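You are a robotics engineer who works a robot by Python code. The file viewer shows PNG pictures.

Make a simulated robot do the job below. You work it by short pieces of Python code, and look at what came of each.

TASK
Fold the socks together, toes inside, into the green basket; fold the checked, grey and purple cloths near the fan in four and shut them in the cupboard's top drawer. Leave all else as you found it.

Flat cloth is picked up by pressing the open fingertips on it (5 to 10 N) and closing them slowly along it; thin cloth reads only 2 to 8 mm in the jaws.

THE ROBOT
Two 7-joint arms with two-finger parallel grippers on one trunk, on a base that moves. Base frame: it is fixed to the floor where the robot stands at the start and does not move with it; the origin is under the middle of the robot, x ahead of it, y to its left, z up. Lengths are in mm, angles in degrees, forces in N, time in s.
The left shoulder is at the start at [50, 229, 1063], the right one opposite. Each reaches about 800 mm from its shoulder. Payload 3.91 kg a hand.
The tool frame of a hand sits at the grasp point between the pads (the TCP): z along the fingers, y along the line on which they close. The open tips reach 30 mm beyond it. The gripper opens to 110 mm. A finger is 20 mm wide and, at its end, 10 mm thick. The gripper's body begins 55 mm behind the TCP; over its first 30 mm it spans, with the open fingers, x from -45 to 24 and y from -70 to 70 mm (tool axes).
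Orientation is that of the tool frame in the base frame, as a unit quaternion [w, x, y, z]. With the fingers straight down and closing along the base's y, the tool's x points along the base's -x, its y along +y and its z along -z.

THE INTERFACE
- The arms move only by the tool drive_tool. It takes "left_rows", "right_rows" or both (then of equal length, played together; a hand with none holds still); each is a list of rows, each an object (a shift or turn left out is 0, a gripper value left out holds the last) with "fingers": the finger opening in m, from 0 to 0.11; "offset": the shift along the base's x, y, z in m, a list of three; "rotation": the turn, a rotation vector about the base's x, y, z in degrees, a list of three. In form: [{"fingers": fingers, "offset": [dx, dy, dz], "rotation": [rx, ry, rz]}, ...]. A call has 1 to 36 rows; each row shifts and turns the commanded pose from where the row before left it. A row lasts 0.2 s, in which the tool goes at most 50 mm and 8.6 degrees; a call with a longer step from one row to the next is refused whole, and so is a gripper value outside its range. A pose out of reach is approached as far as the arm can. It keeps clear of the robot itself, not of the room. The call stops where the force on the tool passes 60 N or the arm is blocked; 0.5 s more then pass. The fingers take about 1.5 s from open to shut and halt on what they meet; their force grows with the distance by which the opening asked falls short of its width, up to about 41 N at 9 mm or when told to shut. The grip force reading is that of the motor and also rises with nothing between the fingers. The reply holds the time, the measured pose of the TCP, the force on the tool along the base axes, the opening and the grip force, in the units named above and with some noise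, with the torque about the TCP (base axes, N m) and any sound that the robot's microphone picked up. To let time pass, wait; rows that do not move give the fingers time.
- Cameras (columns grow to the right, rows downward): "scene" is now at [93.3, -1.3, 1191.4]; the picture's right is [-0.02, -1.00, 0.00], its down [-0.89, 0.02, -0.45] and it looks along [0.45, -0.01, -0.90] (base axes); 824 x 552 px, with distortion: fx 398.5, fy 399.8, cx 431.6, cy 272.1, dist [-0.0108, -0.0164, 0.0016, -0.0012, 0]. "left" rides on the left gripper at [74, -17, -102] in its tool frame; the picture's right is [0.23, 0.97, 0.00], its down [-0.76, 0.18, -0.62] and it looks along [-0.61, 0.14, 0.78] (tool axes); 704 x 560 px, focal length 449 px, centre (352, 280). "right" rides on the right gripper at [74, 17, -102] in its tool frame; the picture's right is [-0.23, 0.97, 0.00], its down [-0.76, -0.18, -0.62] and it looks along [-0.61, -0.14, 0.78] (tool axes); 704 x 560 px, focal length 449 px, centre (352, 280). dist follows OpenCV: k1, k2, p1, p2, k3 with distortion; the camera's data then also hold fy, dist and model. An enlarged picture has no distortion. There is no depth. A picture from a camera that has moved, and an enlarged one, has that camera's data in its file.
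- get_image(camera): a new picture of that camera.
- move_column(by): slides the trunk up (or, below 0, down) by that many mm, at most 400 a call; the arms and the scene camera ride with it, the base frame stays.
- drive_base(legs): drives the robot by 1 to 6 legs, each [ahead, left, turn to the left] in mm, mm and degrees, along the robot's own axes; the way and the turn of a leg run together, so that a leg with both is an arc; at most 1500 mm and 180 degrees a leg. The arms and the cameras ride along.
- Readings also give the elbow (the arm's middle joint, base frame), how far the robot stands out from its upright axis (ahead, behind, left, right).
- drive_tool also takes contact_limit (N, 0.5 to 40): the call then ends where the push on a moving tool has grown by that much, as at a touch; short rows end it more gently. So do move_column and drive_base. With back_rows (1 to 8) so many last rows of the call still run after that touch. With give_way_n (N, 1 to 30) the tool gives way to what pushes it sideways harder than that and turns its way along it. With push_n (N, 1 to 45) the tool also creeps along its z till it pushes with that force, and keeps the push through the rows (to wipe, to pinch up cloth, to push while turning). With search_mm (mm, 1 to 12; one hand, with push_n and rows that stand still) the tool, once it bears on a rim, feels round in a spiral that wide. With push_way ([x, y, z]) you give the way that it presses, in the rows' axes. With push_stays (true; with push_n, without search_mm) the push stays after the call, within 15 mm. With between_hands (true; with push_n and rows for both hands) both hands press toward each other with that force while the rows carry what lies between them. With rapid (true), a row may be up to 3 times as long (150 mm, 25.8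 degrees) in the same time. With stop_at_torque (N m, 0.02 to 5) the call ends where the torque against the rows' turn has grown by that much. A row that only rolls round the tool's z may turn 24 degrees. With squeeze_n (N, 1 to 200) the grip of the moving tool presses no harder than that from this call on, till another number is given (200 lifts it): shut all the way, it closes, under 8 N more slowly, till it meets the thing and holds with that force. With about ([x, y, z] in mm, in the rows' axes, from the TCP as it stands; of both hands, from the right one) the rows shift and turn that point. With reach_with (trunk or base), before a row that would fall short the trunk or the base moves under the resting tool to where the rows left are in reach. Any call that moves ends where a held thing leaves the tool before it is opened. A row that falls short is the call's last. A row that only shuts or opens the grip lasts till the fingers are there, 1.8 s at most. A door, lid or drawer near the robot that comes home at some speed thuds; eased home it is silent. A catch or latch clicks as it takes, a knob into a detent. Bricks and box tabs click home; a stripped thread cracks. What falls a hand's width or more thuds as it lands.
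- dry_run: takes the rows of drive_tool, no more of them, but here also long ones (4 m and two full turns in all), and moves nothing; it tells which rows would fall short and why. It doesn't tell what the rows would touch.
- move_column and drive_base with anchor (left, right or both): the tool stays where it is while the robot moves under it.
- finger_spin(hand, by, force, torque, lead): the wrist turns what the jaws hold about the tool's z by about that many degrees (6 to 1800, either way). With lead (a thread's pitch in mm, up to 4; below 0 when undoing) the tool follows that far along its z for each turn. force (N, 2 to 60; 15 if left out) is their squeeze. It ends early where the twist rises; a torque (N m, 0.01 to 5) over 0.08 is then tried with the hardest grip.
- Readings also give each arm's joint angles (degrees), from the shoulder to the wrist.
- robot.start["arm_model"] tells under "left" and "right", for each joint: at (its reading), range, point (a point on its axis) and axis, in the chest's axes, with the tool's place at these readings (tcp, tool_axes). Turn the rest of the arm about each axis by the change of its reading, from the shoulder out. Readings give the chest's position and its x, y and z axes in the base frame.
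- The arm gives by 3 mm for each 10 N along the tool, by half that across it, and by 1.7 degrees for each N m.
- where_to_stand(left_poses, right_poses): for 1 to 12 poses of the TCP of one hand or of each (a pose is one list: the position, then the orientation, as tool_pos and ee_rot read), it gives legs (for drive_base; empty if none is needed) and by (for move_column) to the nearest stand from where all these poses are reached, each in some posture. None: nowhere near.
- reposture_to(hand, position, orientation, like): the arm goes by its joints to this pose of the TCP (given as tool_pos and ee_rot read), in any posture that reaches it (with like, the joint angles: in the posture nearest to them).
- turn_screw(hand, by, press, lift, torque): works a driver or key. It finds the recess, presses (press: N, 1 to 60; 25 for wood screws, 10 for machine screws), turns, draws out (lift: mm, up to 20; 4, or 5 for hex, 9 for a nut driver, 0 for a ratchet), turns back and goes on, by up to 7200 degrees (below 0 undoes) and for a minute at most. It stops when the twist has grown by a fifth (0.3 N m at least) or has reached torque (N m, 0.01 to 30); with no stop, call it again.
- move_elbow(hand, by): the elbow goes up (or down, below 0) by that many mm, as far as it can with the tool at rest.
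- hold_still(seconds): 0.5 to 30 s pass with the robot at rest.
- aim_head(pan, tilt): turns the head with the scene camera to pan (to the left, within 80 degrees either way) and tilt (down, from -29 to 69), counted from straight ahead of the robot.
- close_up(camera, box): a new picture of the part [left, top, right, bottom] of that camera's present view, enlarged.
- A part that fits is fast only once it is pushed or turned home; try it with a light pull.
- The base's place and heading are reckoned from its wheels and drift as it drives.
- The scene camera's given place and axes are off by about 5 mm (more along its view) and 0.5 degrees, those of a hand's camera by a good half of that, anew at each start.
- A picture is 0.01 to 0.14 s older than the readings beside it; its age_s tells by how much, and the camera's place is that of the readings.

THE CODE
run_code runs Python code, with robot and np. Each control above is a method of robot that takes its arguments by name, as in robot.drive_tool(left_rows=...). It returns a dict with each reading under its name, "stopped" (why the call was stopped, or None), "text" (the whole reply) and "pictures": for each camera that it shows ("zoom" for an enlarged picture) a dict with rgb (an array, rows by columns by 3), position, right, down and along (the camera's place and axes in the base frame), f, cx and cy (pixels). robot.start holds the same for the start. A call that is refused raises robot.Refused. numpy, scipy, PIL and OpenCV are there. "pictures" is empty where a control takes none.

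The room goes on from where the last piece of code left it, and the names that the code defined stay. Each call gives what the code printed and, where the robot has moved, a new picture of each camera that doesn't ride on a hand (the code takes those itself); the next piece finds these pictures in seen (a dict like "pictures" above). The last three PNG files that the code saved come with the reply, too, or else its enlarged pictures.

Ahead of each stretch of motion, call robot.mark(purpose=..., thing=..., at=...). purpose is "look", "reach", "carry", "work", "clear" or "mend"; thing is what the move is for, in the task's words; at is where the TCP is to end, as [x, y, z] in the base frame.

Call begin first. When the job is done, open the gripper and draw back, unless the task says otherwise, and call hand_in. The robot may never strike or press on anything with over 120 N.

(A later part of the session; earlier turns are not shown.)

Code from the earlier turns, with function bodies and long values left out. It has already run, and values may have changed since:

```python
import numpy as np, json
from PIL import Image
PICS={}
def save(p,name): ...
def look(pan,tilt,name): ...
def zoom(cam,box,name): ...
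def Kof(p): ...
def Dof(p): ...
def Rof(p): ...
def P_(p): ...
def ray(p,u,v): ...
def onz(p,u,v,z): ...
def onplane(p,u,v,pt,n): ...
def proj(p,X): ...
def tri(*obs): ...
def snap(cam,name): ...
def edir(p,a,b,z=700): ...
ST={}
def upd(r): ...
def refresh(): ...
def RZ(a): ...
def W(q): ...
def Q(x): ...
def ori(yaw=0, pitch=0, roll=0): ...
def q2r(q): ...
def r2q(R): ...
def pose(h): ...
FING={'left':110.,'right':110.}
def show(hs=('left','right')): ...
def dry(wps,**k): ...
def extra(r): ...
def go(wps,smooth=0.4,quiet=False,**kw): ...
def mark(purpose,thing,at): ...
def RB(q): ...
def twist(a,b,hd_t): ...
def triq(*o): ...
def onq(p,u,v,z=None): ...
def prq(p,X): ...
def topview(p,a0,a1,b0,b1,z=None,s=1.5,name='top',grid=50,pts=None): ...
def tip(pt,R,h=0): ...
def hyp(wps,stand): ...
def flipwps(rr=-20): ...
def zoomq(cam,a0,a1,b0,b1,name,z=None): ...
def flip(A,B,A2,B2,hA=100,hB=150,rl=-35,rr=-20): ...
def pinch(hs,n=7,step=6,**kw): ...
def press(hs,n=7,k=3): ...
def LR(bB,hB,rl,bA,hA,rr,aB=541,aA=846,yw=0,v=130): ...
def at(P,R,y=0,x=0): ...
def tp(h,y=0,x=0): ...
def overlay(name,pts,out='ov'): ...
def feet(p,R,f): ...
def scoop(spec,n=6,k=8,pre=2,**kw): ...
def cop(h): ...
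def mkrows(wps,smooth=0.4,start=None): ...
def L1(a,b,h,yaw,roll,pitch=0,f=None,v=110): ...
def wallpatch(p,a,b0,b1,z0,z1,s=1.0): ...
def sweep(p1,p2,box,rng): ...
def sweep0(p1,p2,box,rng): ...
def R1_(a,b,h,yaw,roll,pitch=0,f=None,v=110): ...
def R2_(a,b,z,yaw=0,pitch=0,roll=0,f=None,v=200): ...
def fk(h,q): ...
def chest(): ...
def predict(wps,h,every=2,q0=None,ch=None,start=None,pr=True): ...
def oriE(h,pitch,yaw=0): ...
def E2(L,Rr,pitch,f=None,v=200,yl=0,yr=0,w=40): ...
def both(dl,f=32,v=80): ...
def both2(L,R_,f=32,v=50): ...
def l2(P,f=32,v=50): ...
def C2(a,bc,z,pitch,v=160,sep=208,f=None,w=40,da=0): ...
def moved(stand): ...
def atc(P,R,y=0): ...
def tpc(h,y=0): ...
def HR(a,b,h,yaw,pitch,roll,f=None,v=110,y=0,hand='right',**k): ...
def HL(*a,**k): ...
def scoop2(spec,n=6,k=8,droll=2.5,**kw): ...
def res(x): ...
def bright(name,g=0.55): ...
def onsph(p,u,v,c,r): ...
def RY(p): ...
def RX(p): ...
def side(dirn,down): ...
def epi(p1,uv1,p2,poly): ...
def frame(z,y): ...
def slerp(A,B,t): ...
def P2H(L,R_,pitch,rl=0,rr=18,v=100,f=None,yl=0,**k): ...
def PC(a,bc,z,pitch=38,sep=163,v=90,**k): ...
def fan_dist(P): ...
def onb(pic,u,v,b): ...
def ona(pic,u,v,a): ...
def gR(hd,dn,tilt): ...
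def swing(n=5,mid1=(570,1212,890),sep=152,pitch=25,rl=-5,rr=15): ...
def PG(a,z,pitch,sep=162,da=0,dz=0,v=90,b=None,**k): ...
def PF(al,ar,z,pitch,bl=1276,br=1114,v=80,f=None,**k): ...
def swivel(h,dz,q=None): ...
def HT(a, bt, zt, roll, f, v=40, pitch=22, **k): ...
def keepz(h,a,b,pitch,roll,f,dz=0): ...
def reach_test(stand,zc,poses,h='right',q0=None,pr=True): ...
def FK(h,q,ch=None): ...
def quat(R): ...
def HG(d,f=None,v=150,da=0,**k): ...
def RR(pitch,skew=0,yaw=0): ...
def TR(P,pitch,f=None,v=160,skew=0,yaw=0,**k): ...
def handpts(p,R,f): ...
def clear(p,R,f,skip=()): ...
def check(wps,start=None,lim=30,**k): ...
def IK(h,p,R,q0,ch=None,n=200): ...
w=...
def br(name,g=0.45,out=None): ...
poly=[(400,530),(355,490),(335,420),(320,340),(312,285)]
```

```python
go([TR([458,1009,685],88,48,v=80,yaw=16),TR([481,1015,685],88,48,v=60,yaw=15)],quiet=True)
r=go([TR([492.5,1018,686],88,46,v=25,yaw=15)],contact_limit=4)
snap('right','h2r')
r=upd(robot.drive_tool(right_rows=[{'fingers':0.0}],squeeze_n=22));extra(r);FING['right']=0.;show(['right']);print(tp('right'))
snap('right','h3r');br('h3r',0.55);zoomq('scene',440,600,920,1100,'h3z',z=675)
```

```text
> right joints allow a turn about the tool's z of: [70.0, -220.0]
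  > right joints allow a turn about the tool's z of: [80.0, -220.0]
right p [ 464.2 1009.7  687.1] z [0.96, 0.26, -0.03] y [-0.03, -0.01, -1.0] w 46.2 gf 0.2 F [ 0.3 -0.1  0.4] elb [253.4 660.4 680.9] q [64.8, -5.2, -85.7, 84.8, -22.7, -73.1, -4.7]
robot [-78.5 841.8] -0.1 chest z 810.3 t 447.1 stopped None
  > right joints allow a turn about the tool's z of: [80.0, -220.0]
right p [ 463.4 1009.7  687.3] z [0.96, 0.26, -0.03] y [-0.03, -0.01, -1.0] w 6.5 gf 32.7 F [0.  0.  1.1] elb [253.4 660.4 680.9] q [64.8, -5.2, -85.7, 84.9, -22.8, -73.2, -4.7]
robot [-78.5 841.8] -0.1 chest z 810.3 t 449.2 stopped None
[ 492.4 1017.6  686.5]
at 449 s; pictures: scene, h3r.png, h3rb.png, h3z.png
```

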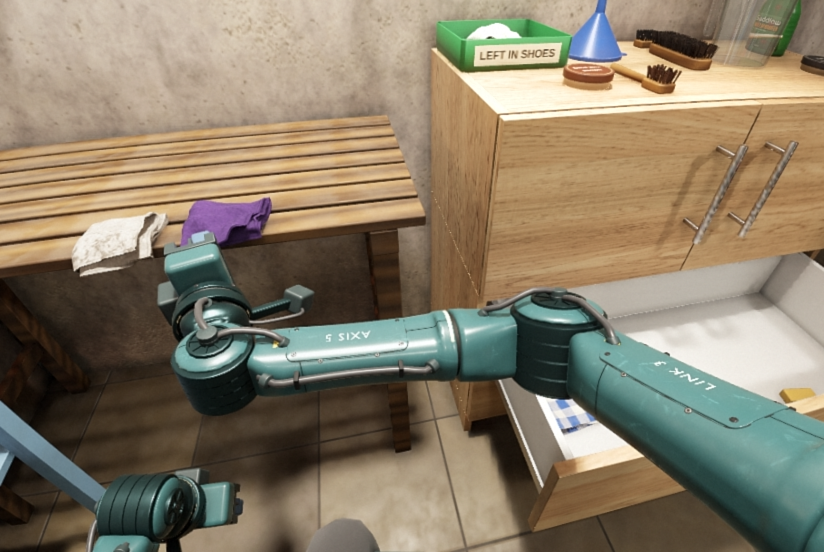

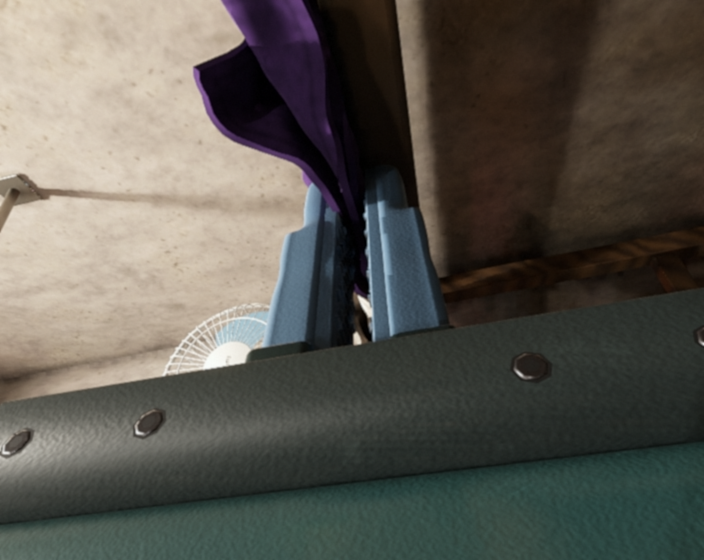

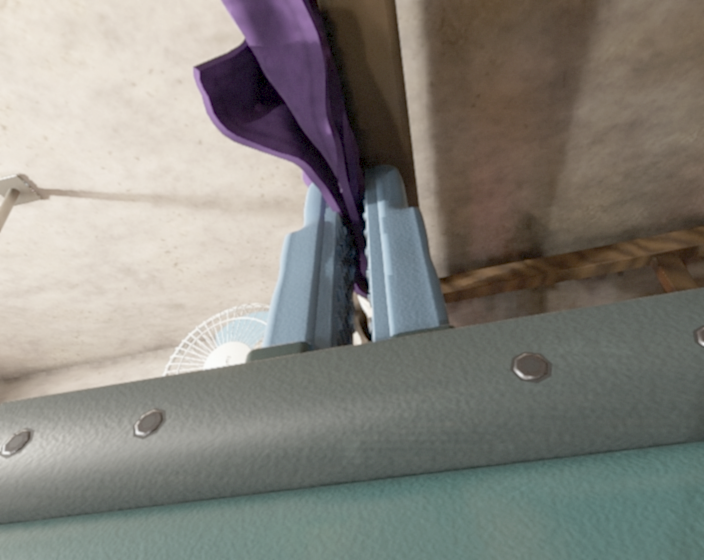

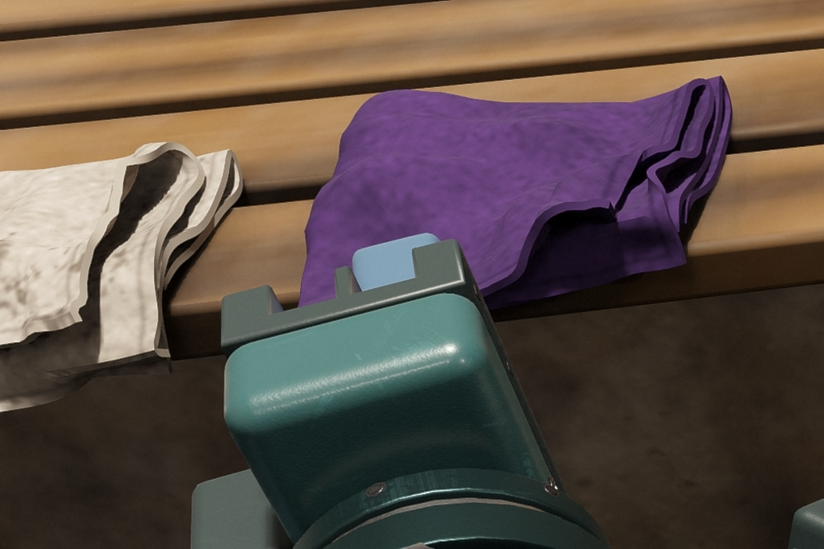

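```python
w=[TR([486,1014,725],85,v=70,yaw=15),TR([455,995,768],78,v=90,yaw=15),TR([430,950,775],70,v=100,yaw=12)]
dry(w);check(w)
mark('carry','purple cloth, into the top drawer',[420,375,368])
go(w)
snap('right','h4r');br('h4r',0.55);p_=snap('scene','h4');u,v=prq(p_,[tp('right')+[20,-20,-35]])[0];zoom('scene',[int(u-70),int(v-55),int(u+90),int(v+65)],'h4z');br('h4z',0.6)
```

```text
dry 11 rows: every row is in reach
{'table': (6, 0)}
  > right joints allow a turn about the tool's z of: [100.0, -210.0]
right p [403.  944.  784.7] z [0.92, 0.19, -0.34] y [-0.33, -0.07, -0.94] w 6.5 gf 32.4 F [0.2 0.2 0.5] elb [271.3 637.5 722.1] q [72.0, -1.2, -68.3, 108.3, 6.0, -99.7, -23.9]
robot [-78.5 841.8] -0.1 chest z 810.6 t 451.8 stopped None
at 453 s; pictures: scene, h4.png, h4z.png, h4zb.png
```

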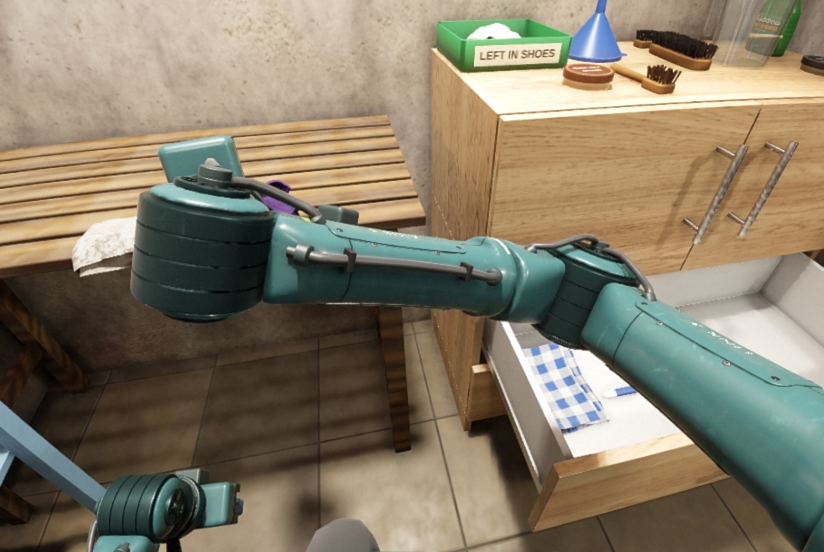

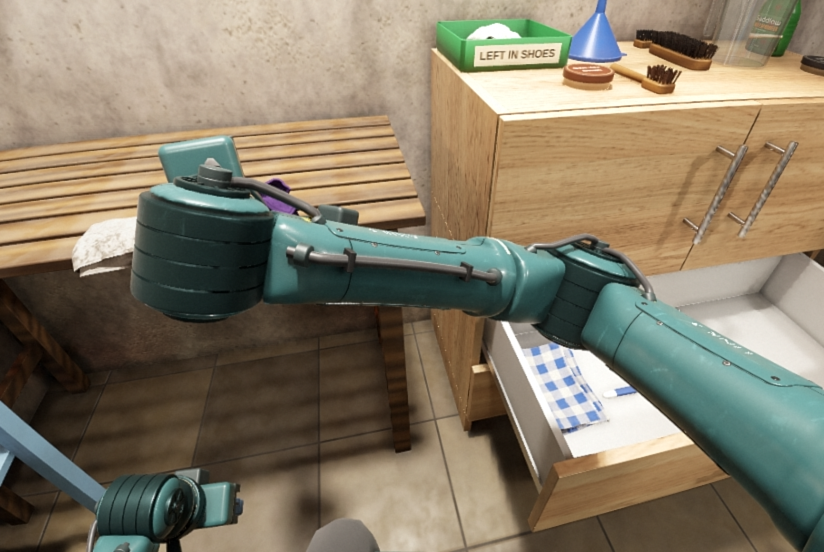

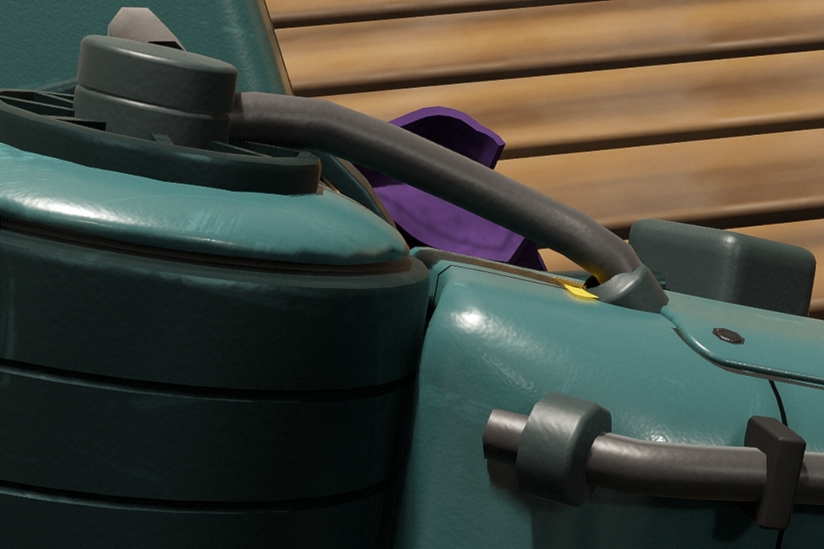

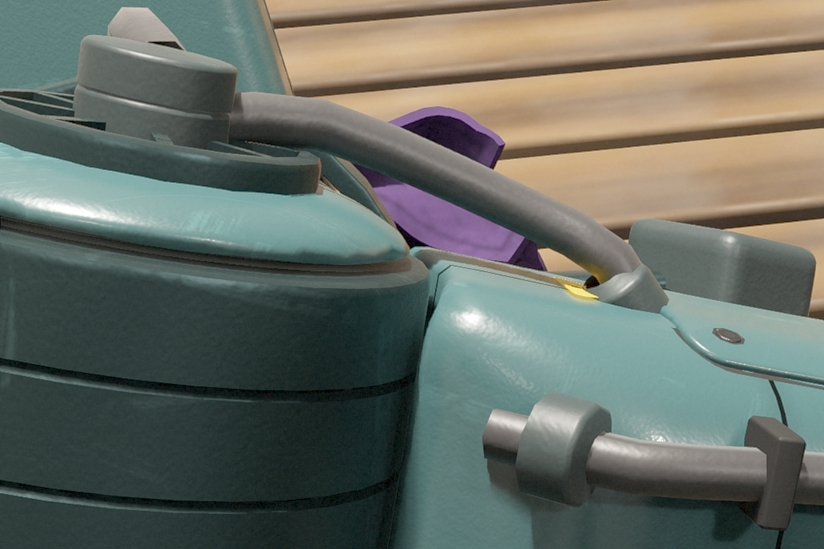

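View /tmp/h4rb.png

```text
The path /tmp/h4rb.png does not exist. Please provide a valid path.
```

```python
import os;print(os.getcwd());br('h4r',0.55);snap('left','h4l')
```

```text
/workdir/runs/start0
at 453 s; pictures: h4rb.png, h4l.png
```

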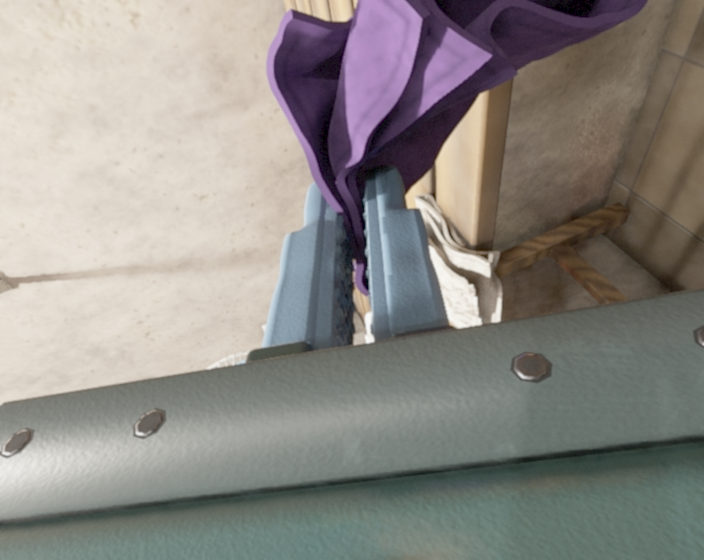

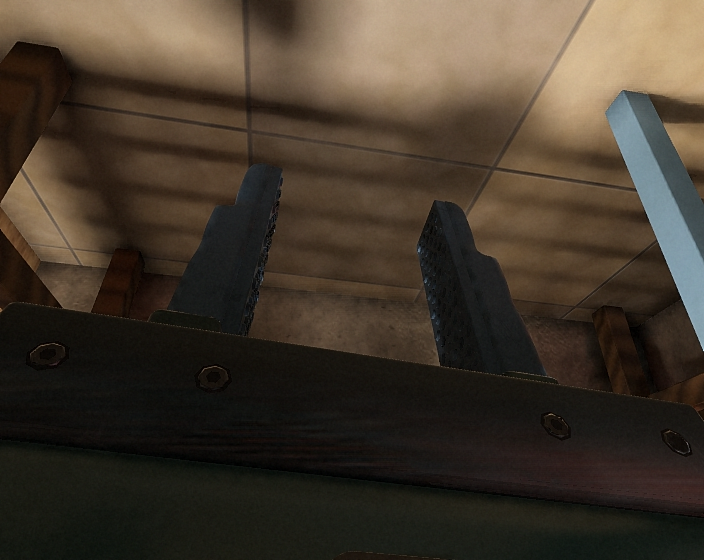

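```python
w=[TR([420,780,735],66,v=200,yaw=10),TR([425,600,620],58,v=200,yaw=8),TR([450,440,520],55,v=170,yaw=10),TR([478,385,440],55,v=110,yaw=12)]
dry(w);check(w)
go(w,smooth=0.6)
snap('right','h5r');br('h5r',0.6);zoom('scene',[520,250,720,440],'h5z')
```

```text
dry 22 rows: every row is in reach
{}
  > right joints allow a turn about the tool's z of: [260.0, -250.0]
right p [453.9 380.4 457.6] z [0.8, 0.16, -0.57] y [-0.56, -0.12, -0.82] w 6.5 gf 33.0 F [0.2 0.2 0.1] elb [ 59.7 321.6 743.9] q [51.7, 73.3, -87.8, 82.4, 52.4, 0.6, -60.2]
robot [-78.5 841.8] -0.1 chest z 810.2 t 457.8 stopped None
at 458 s; pictures: scene, h5r.png, h5rb.png, h5z.png
```

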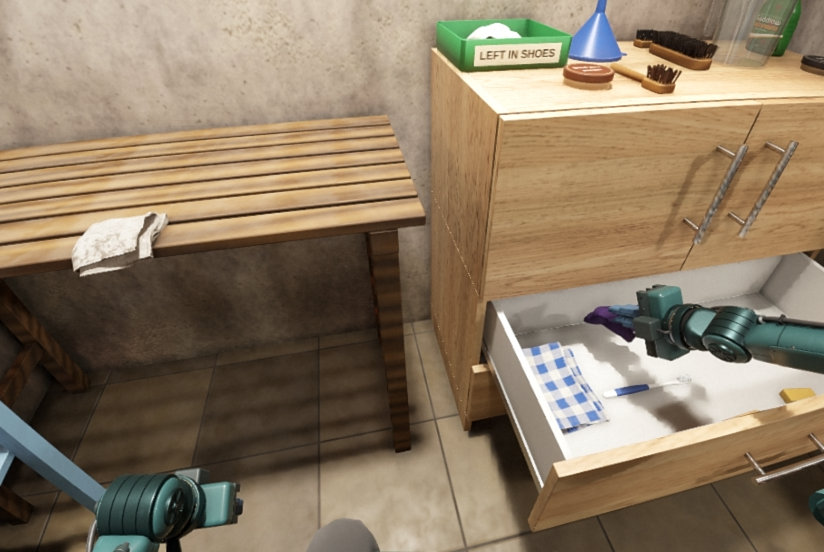

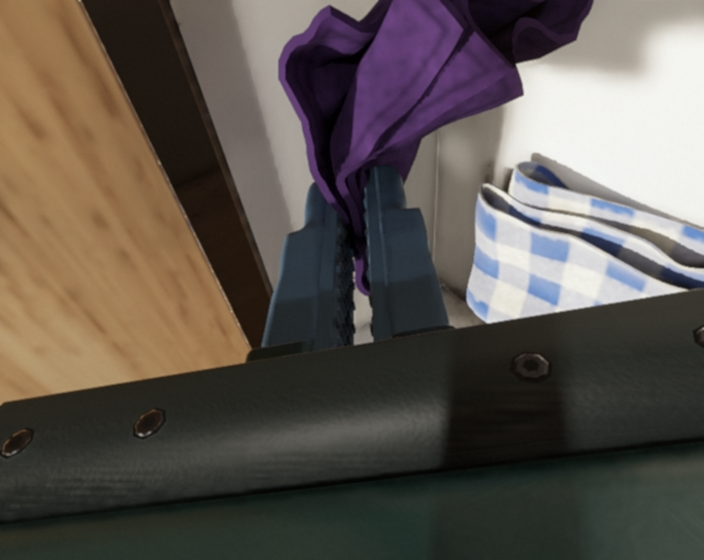

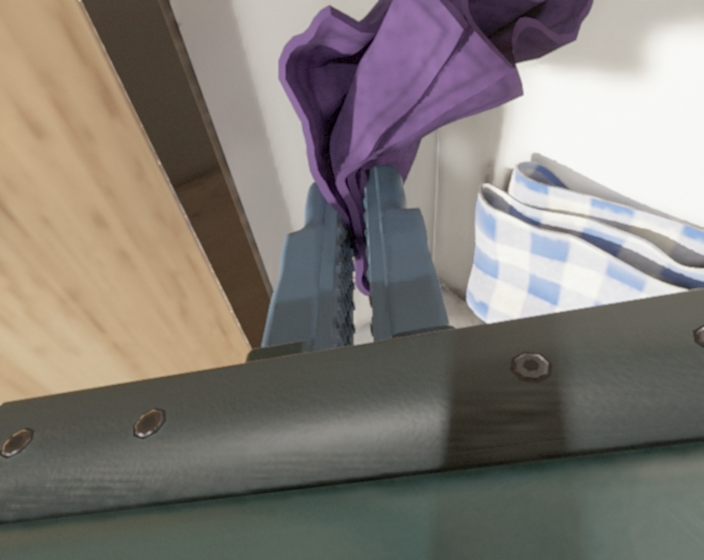

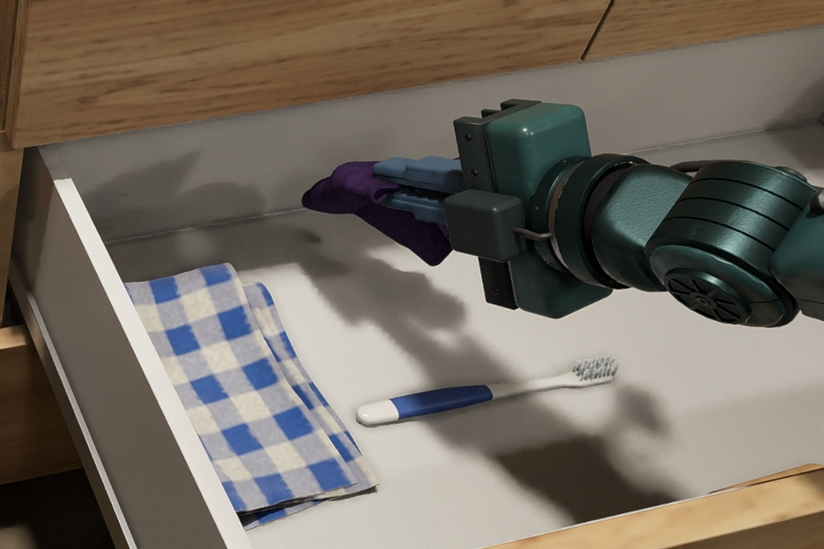

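```python
print('far right',triq(('h5z',437,265),('h5r',580,38)))
for b in(405,415,425): print('far left',onb('h5z',303,200,b).round())
o=Q(PICS['h5r']['position'])
for uv in[(522,95),(515,65),(475,25),(330,8),(280,70)]:
    print(uv,[onb('h5r',*uv,b).round() for b in(315,335)])
print(tp('right'),o)
print('checked',[onq('h5z',*uv,322).round() for uv in[(232,264),(265,283),(378,487),(355,483)]])
```

```text
far right (array([450.1, 344.2, 375.2]), [0.8, 0.8])
far left [522. 405. 378.]
far left [510. 415. 393.]
far left [499. 425. 407.]
(522, 95) [array([406., 315., 460.]), array([429., 335., 426.])]
(515, 65) [array([411., 315., 454.]), array([439., 335., 417.])]
(475, 25) [array([424., 315., 448.]), array([462., 335., 405.])]
(330, 8) [array([449., 315., 456.]), array([507., 335., 420.])]
(280, 70) [array([434., 315., 475.]), array([480., 335., 454.])]
[477.9 385.4 440.4] [376.2 289.5 502.8]
checked [array([520., 448., 322.]), array([498., 432., 322.]), array([337., 439., 322.]), array([343., 452., 322.])]
at 458 s; pictures: none, as the robot has not moved
```

```python
w=[TR([503,350,405],56,v=80,yaw=14),TR([520,336,379],56,v=60,yaw=16),TR([494,354,369],49,v=50,yaw=15),TR([470,372,353],41,v=50,yaw=13),TR([454,385,338],35,v=40,yaw=12)]
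dry(w);check(w,lim=35);predict(w,'right',4)
go(w)
snap('right','h6r');br('h6r',0.6);zoom('scene',[520,260,700,430],'h6z')
```

```text
dry 18 rows: every row is in reach
{'floor': (15, 17), 'doors': (20, 7), 'brush': (32, 17)}
r 0 tcp [456. 378. 455.] elb [ 65. 323. 746.] wr [303. 346. 564.] q [ 55.  73. -93.  81.  52.   2. -59.] err 0
r 4 tcp [481. 343. 419.] elb [119. 348. 736.] wr [328. 304. 525.] q [  66.   62. -116.   59.   45.   20.  -42.] err 0
r 8 tcp [485. 338. 393.] elb [141. 366. 722.] wr [339. 297. 507.] q [  65.   56. -121.   50.   42.   24.  -35.] err 0
r 12 tcp [457. 362. 380.] elb [138. 357. 747.] wr [330. 331. 518.] q [  73.   58. -129.   63.   39.   11.  -30.] err 0
r 16 tcp [438. 380. 364.] elb [156. 366. 763.] wr [330. 357. 518.] q [  80.   55. -141.   68.   40.    5.  -23.] err 0
r 17 tcp [437. 381. 363.] elb [158. 367. 764.] wr [331. 359. 518.] q [  81.   55. -142.   69.   40.    5.  -23.] err 0
  > right joints allow a turn about the tool's z of: [210.0, -240.0]
right p [436.7 380.3 362.9] z [0.56, 0.13, -0.82] y [-0.8, -0.18, -0.57] w 6.5 gf 32.6 F [0.2 0.2 0.3] elb [159.5 367.5 765. ] q [81.0, 54.5, -143.2, 68.2, 39.4, 6.3, -22.0]
robot [-78.5 841.8] -0.1 chest z 810.7 t 462.3 stopped None
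at 462 s; pictures: scene, h6r.png, h6rb.png, h6z.png
```

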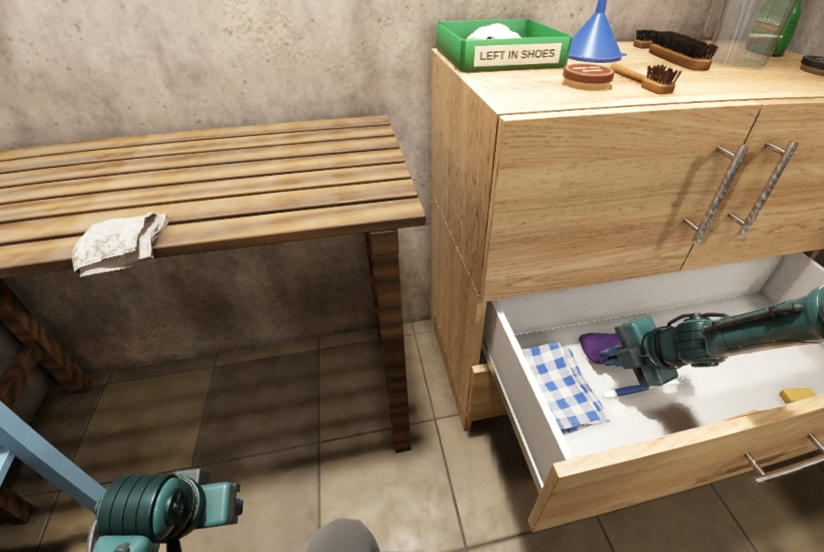

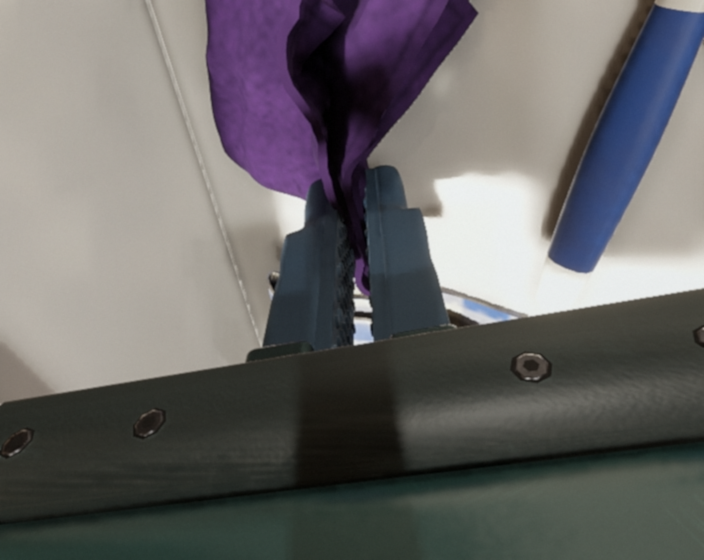

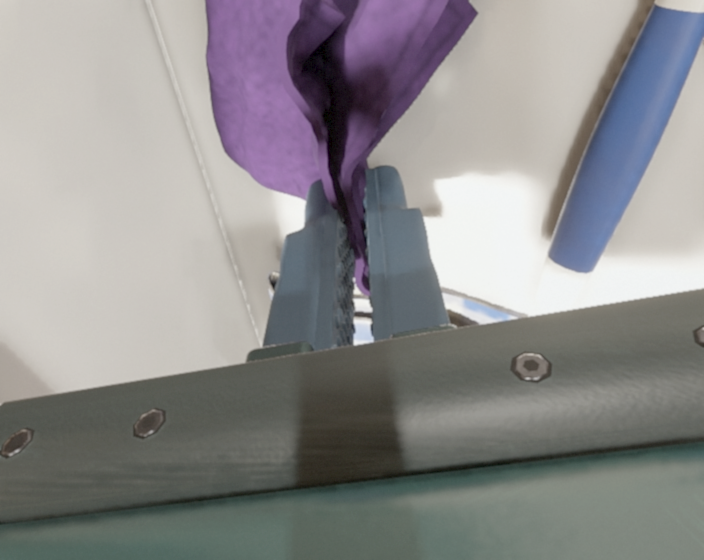

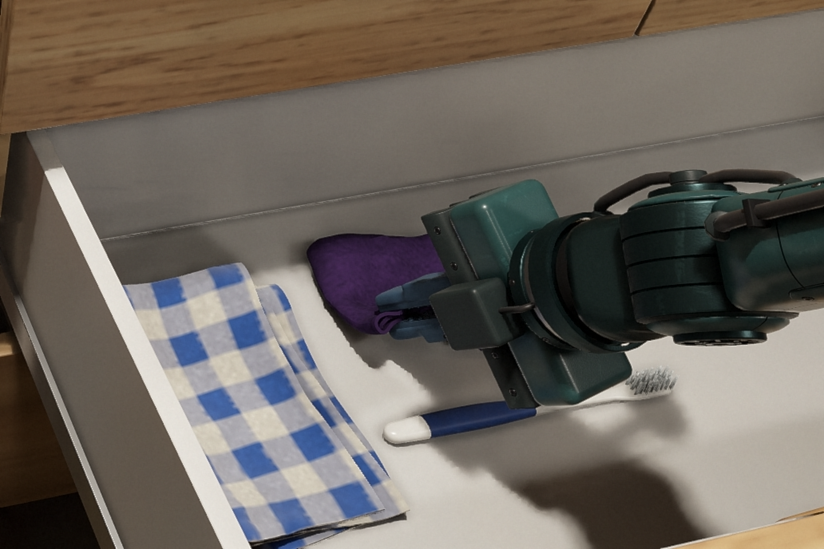

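```python
mark('clear','purple cloth, in the drawer',[400,440,500])
FING['right']=16.
w=[TR([451,384,339],35,26,T=0.6,fv=100,yaw=12),TR([432,381,343],33,28,v=45,yaw=12),TR([415,385,380],36,30,v=80,yaw=10),TR([415,460,490],48,36,v=150,yaw=5)]
dry(w);check(w,lim=30);predict(w,'right',4)
go(w)
snap('right','h7r');zoom('scene',[520,270,700,440],'h7z');topview('h7z',330,570,270,520,322,3,'h7t',grid=20)
```

```text
dry 14 rows: every row is in reach
{'front': (28, 9), 'floor': (10, 1), 'brush': (11, 6)}
r 0 tcp [436. 380. 363.] elb [158. 367. 765.] wr [330. 356. 519.] q [  81.   55. -143.   68.   39.    6.  -22.] err 0
r 4 tcp [426. 379. 366.] elb [152. 361. 772.] wr [322. 357. 523.] q [  83.   56. -144.   71.   39.    4.  -22.] err 0
r 8 tcp [398. 390. 414.] elb [ 94. 327. 793.] wr [285. 371. 565.] q [  89.   70. -138.   89.   34.   -7.  -26.] err 0
r 12 tcp [393. 453. 503.] elb [ 38. 310. 796.] wr [254. 440. 632.] q [  86.   81. -121.  112.   17.  -26.  -14.] err 0
r 13 tcp [393. 458. 510.] elb [ 37. 309. 796.] wr [252. 446. 637.] q [  86.   81. -121.  114.   17.  -28.  -13.] err 0
  > right joints allow a turn about the tool's z of: [190.0, -170.0]
right p [392.7 458.4 509.8] z [0.74, 0.06, -0.67] y [-0.67, -0.06, -0.74] w 34.5 gf 0.0 F [ 0.4 -0.   0.4] elb [ 34.5 309.3 792. ] q [80.8, 81.7, -114.7, 113.6, 18.0, -28.0, -15.3]
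robot [-78.5 841.8] -0.1 chest z 810.6 t 465.9 stopped None
at 466 s; pictures: scene, h7r.png, h7z.png, h7t.png
```

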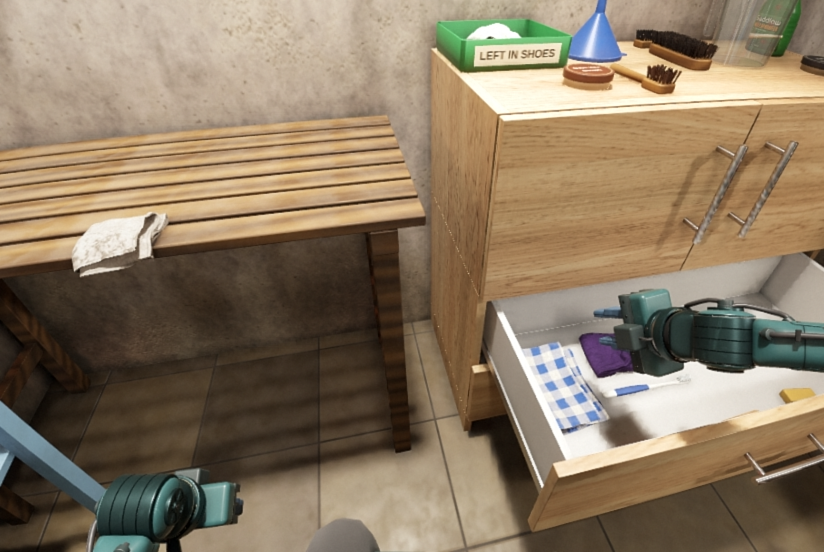

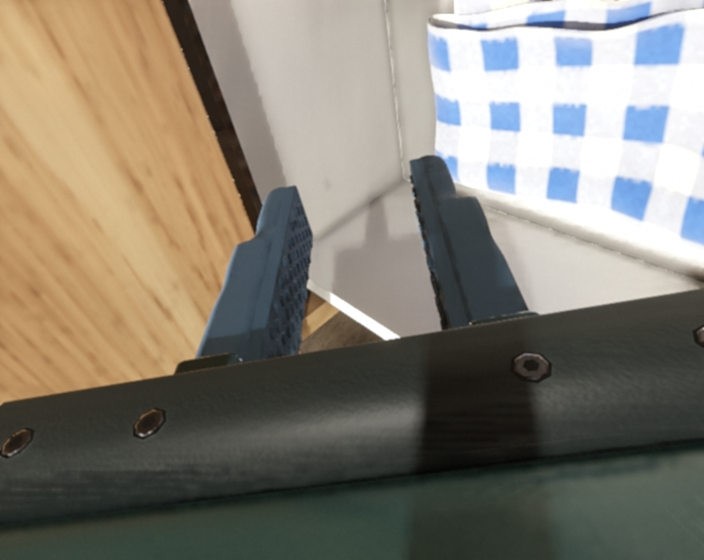

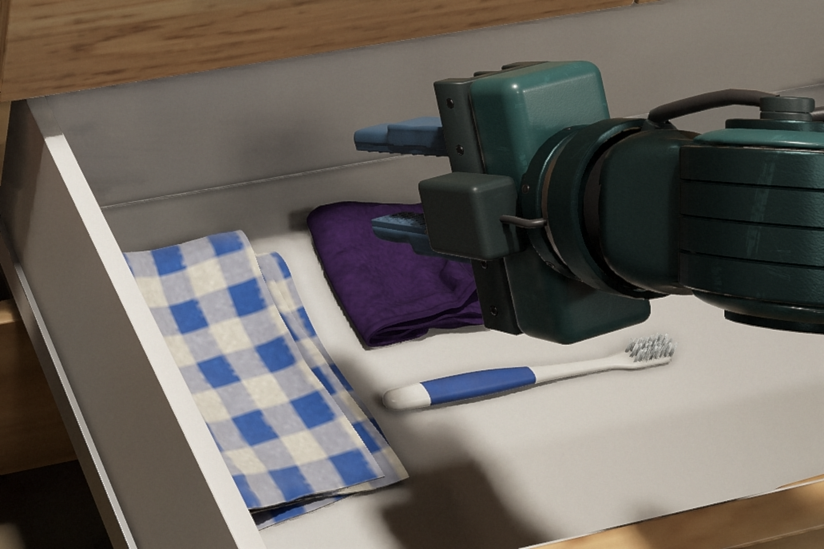

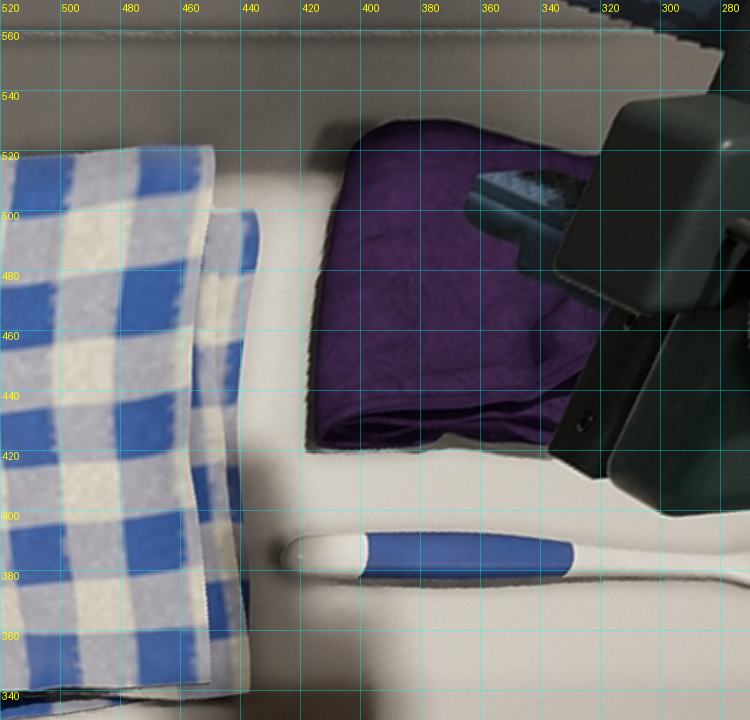

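```python
print([ona('g0z2',*uv,472).round() for uv in[(127,343),(146,358),(220,310),(316,280),(372,305),(250,342)]])
w=[TR([425,590,600],62,42,v=220),TR([425,740,660],80,46,v=220,yaw=3),TR([425,880,680],87,48,v=220,yaw=6),TR([432,990,682],88,48,v=180,yaw=8)]
dry(w+[TR([492,1000,683],88,46,yaw=8)]);check(w);predict(w+[TR([492,1000,683],88,46,yaw=8)],'right',4)
mark('reach','grey cloth',[464,1135,684])
go(w[:2]);zoom('scene',[520,270,700,440],'h8z');br('h8z',0.7)
```

```text
[array([ 472., 1161.,  678.]), array([ 472., 1159.,  670.]), array([ 472., 1123.,  688.]), array([ 472., 1085.,  697.]), array([ 472., 1071.,  682.]), array([ 472., 1120.,  672.])]
dry 18 rows: every row is in reach
{}
r 0 tcp [393. 468. 517.] elb [ 36. 309. 792.] wr [251. 456. 642.] q [  81.   81. -114.  115.   16.  -30.  -13.] err 0
r 4 tcp [398. 594. 612.] elb [105. 332. 785.] wr [229. 592. 699.] q [  81.   68. -107.  133.    4.  -63.    4.] err 0
r 8 tcp [396. 754. 666.] elb [230. 448. 750.] wr [209. 743. 698.] q [  78.   36. -103.  131.  -11.  -93.    9.] err 0
r 12 tcp [398. 915. 682.] elb [275. 602. 732.] wr [209. 893. 691.] q [  76.    6. -101.  110.  -14.  -99.    7.] err 0
r 16 tcp [454. 994. 684.] elb [270. 671. 735.] wr [266. 968. 691.] q [ 76.  -7. -99.  86. -12. -86.   8.] err 0
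r 17 tcp [462. 996. 684.] elb [270. 672. 736.] wr [274. 969. 691.] q [ 76.  -7. -98.  84. -11. -85.   8.] err 0
  > right joints allow a turn about the tool's z of: [210.0, -230.0]
right p [396.1 739.  665.3] z [0.98, 0.05, -0.17] y [-0.17, -0.0, -0.98] w 46.5 gf 0.1 F [0.2 0.1 0.5] elb [222.2 433.5 754.9] q [78.6, 38.8, -104.3, 132.1, -10.8, -91.5, 10.3]
robot [-78.5 841.8] -0.1 chest z 810.1 t 468.5 stopped None
at 469 s; pictures: scene, h8z.png, h8zb.png
```

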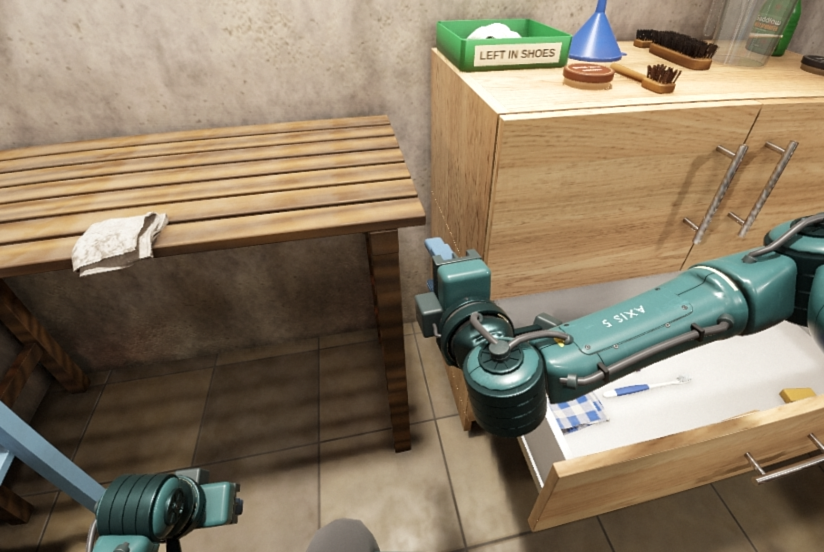

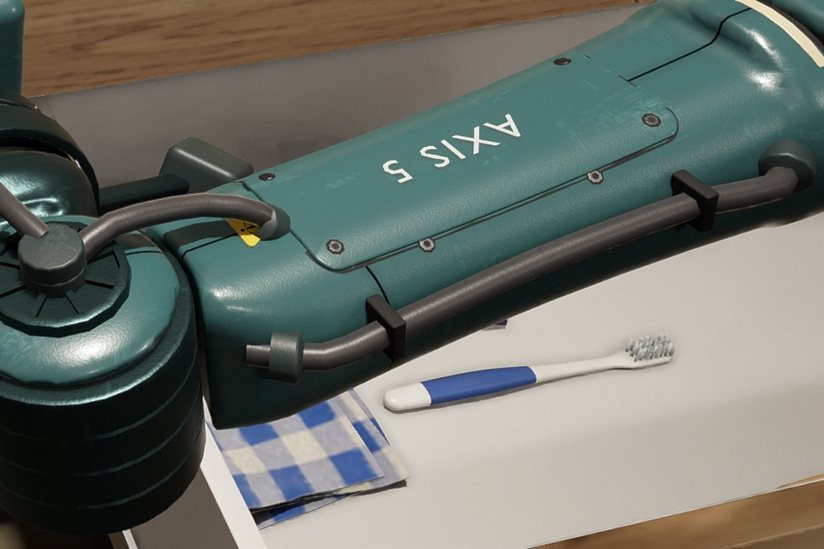

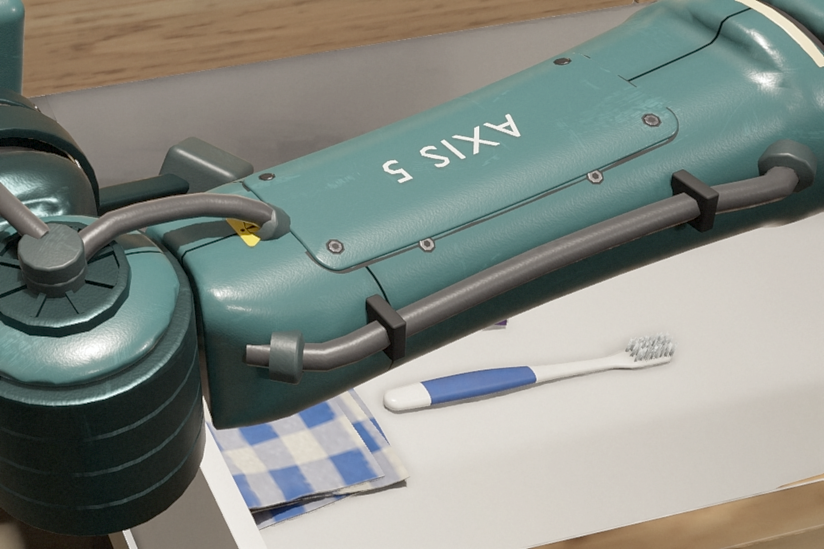

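```python
go(w[2:],quiet=True)
S1=Q([*ST['robot x, y, heading'][:2],0])[:2].copy()
leg=twist(S1[0],S1[1]+125,0);print(leg)
r=upd(robot.drive_base(legs=[leg]));extra(r);show(['right']);print(tp('right'))
snap('right','i0r');zoomq('scene',440,600,1030,1210,'i0z',z=675);zoom('right',[240,0,490,300],'i0rz');br('i0rz',0.7)
```

```text
> right joints allow a turn about the tool's z of: [120.0, -220.0]
[-0.10908307824925154, 124.99996826901734, 0.09999999999999964]
right p [ 400.6 1110.6  682.5] z [0.99, 0.13, -0.04] y [-0.04, -0.01, -1.0] w 46.5 gf 0.0 F [0.2 0.4 0.5] elb [269.2 792.3 729. ] q [75.0, -6.4, -100.0, 95.9, -12.8, -96.5, 6.4]
robot [-78.3 966.7] 0.0 chest z 811.0 t 472.3 stopped None
[ 430.3 1114.7  681.3]
at 472 s; pictures: scene, i0z.png, i0rz.png, i0rzb.png
```

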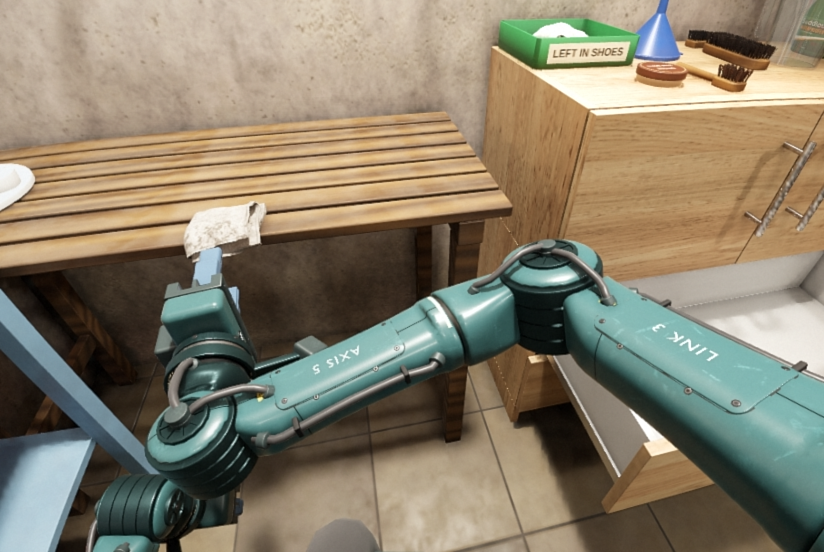

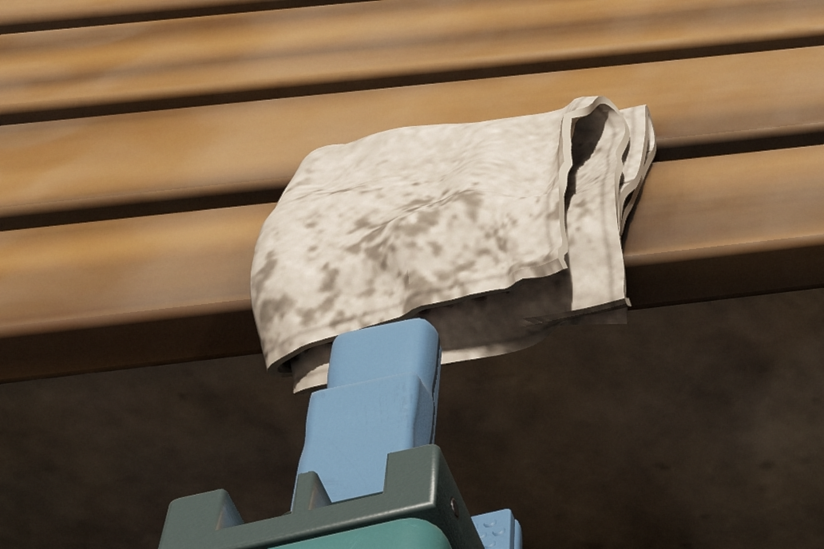

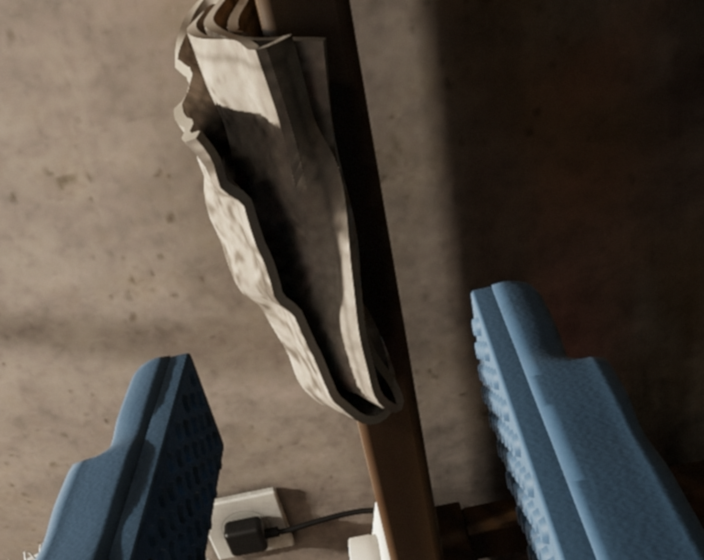

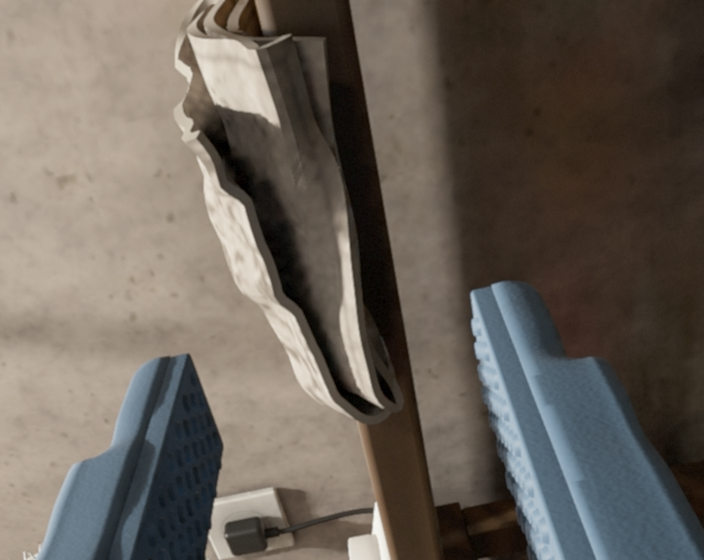

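```python
print('top corner',triq(('i0z',568,268),('i0rz',190,137)))
print('2nd corner',triq(('i0z',628,300),('i0rz',290,38)),'3rd',triq(('i0z',626,323),('i0rz',325,38)))
print('outer loop',triq(('i0z',270,370),('i0rz',365,420)),'inner loop',triq(('i0z',296,392),('i0rz',393,408)))
print('top kink',triq(('i0z',405,310),('i0rz',280,300)))
print('2nd mid',epi('i0z',(470,357),'i0rz',[(330,150),(345,200),(355,260),(360,330),(385,400)]))
print('table',[ona('i0rz',*uv,498).round() for uv in[(350,0),(440,560),(385,560)]])
print('table head',[onq('i0z',*uv,680).round() for uv in[(0,335),(820,237)]],[onq('g0z2',*uv,680).round() for uv in[(0,315),(420,268)]])
```

```text
top corner (array([ 470.4, 1082.1,  697.5]), [1.1, 1.1])
2nd corner (array([ 485.9, 1075. ,  675.7]), [1.4, 1.4]) 3rd (array([ 485.2, 1076.7,  669.2]), [1.8, 1.8])
outer loop (array([ 471.1, 1158.2,  677.7]), [1.2, 1.2]) inner loop (array([ 470.2, 1155. ,  670.4]), [0.7, 0.7])
top kink (array([ 472.7, 1122.1,  689.9]), [2.1, 2.1])
2nd mid (array([ 473. , 1114.4,  672.3]), 0.2, array([355., 260.]))
table [array([ 498., 1073.,  663.]), array([ 498., 1246.,  666.]), array([ 498., 1241.,  684.])]
table head [array([ 496., 1227.,  680.]), array([ 499., 1027.,  680.])] [array([ 500., 1217.,  680.]), array([ 499., 1061.,  680.])]
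at 472 s; pictures: none, as the robot has not moved
```

```python
go([TR([455,1122,682],88,48,v=80,yaw=6),TR([481,1125,682],88,48,v=60,yaw=5)],quiet=True)
r=go([TR([493,1126,685],88,46,v=25,yaw=5)],contact_limit=4)
snap('right','i1r')
r=upd(robot.drive_tool(right_rows=[{'fingers':0.0}],squeeze_n=22));extra(r);FING['right']=0.;show(['right']);print(tp('right'))
snap('right','i2r');zoomq('scene',440,600,1030,1210,'i2z',z=675)
```

```text
> right joints allow a turn about the tool's z of: [140.0, -210.0]
  > right joints allow a turn about the tool's z of: [140.0, -210.0]
right p [ 463.4 1123.1  686.6] z [1.0, 0.09, -0.04] y [-0.04, -0.0, -1.0] w 46.5 gf 0.2 F [0.1 0.  0.4] elb [266.1 808.  732.1] q [75.4, -9.4, -97.0, 81.1, -12.0, -86.9, 6.6]
robot [-78.3 966.7] 0.0 chest z 811.0 t 475.1 stopped None
  > right joints allow a turn about the tool's z of: [140.0, -210.0]
right p [ 463.  1123.6  686.8] z [1.0, 0.08, -0.03] y [-0.03, -0.0, -1.0] w 9.0 gf 21.5 F [0.3 0.2 3.3] elb [265.5 810.  732.1] q [75.2, -9.8, -96.9, 80.7, -12.2, -87.3, 6.6]
robot [-78.3 966.7] 0.0 chest z 811.0 t 477.9 stopped None
[ 492.9 1126.   685.8]
at 478 s; pictures: scene, i1r.png, i2r.png, i2z.png
```

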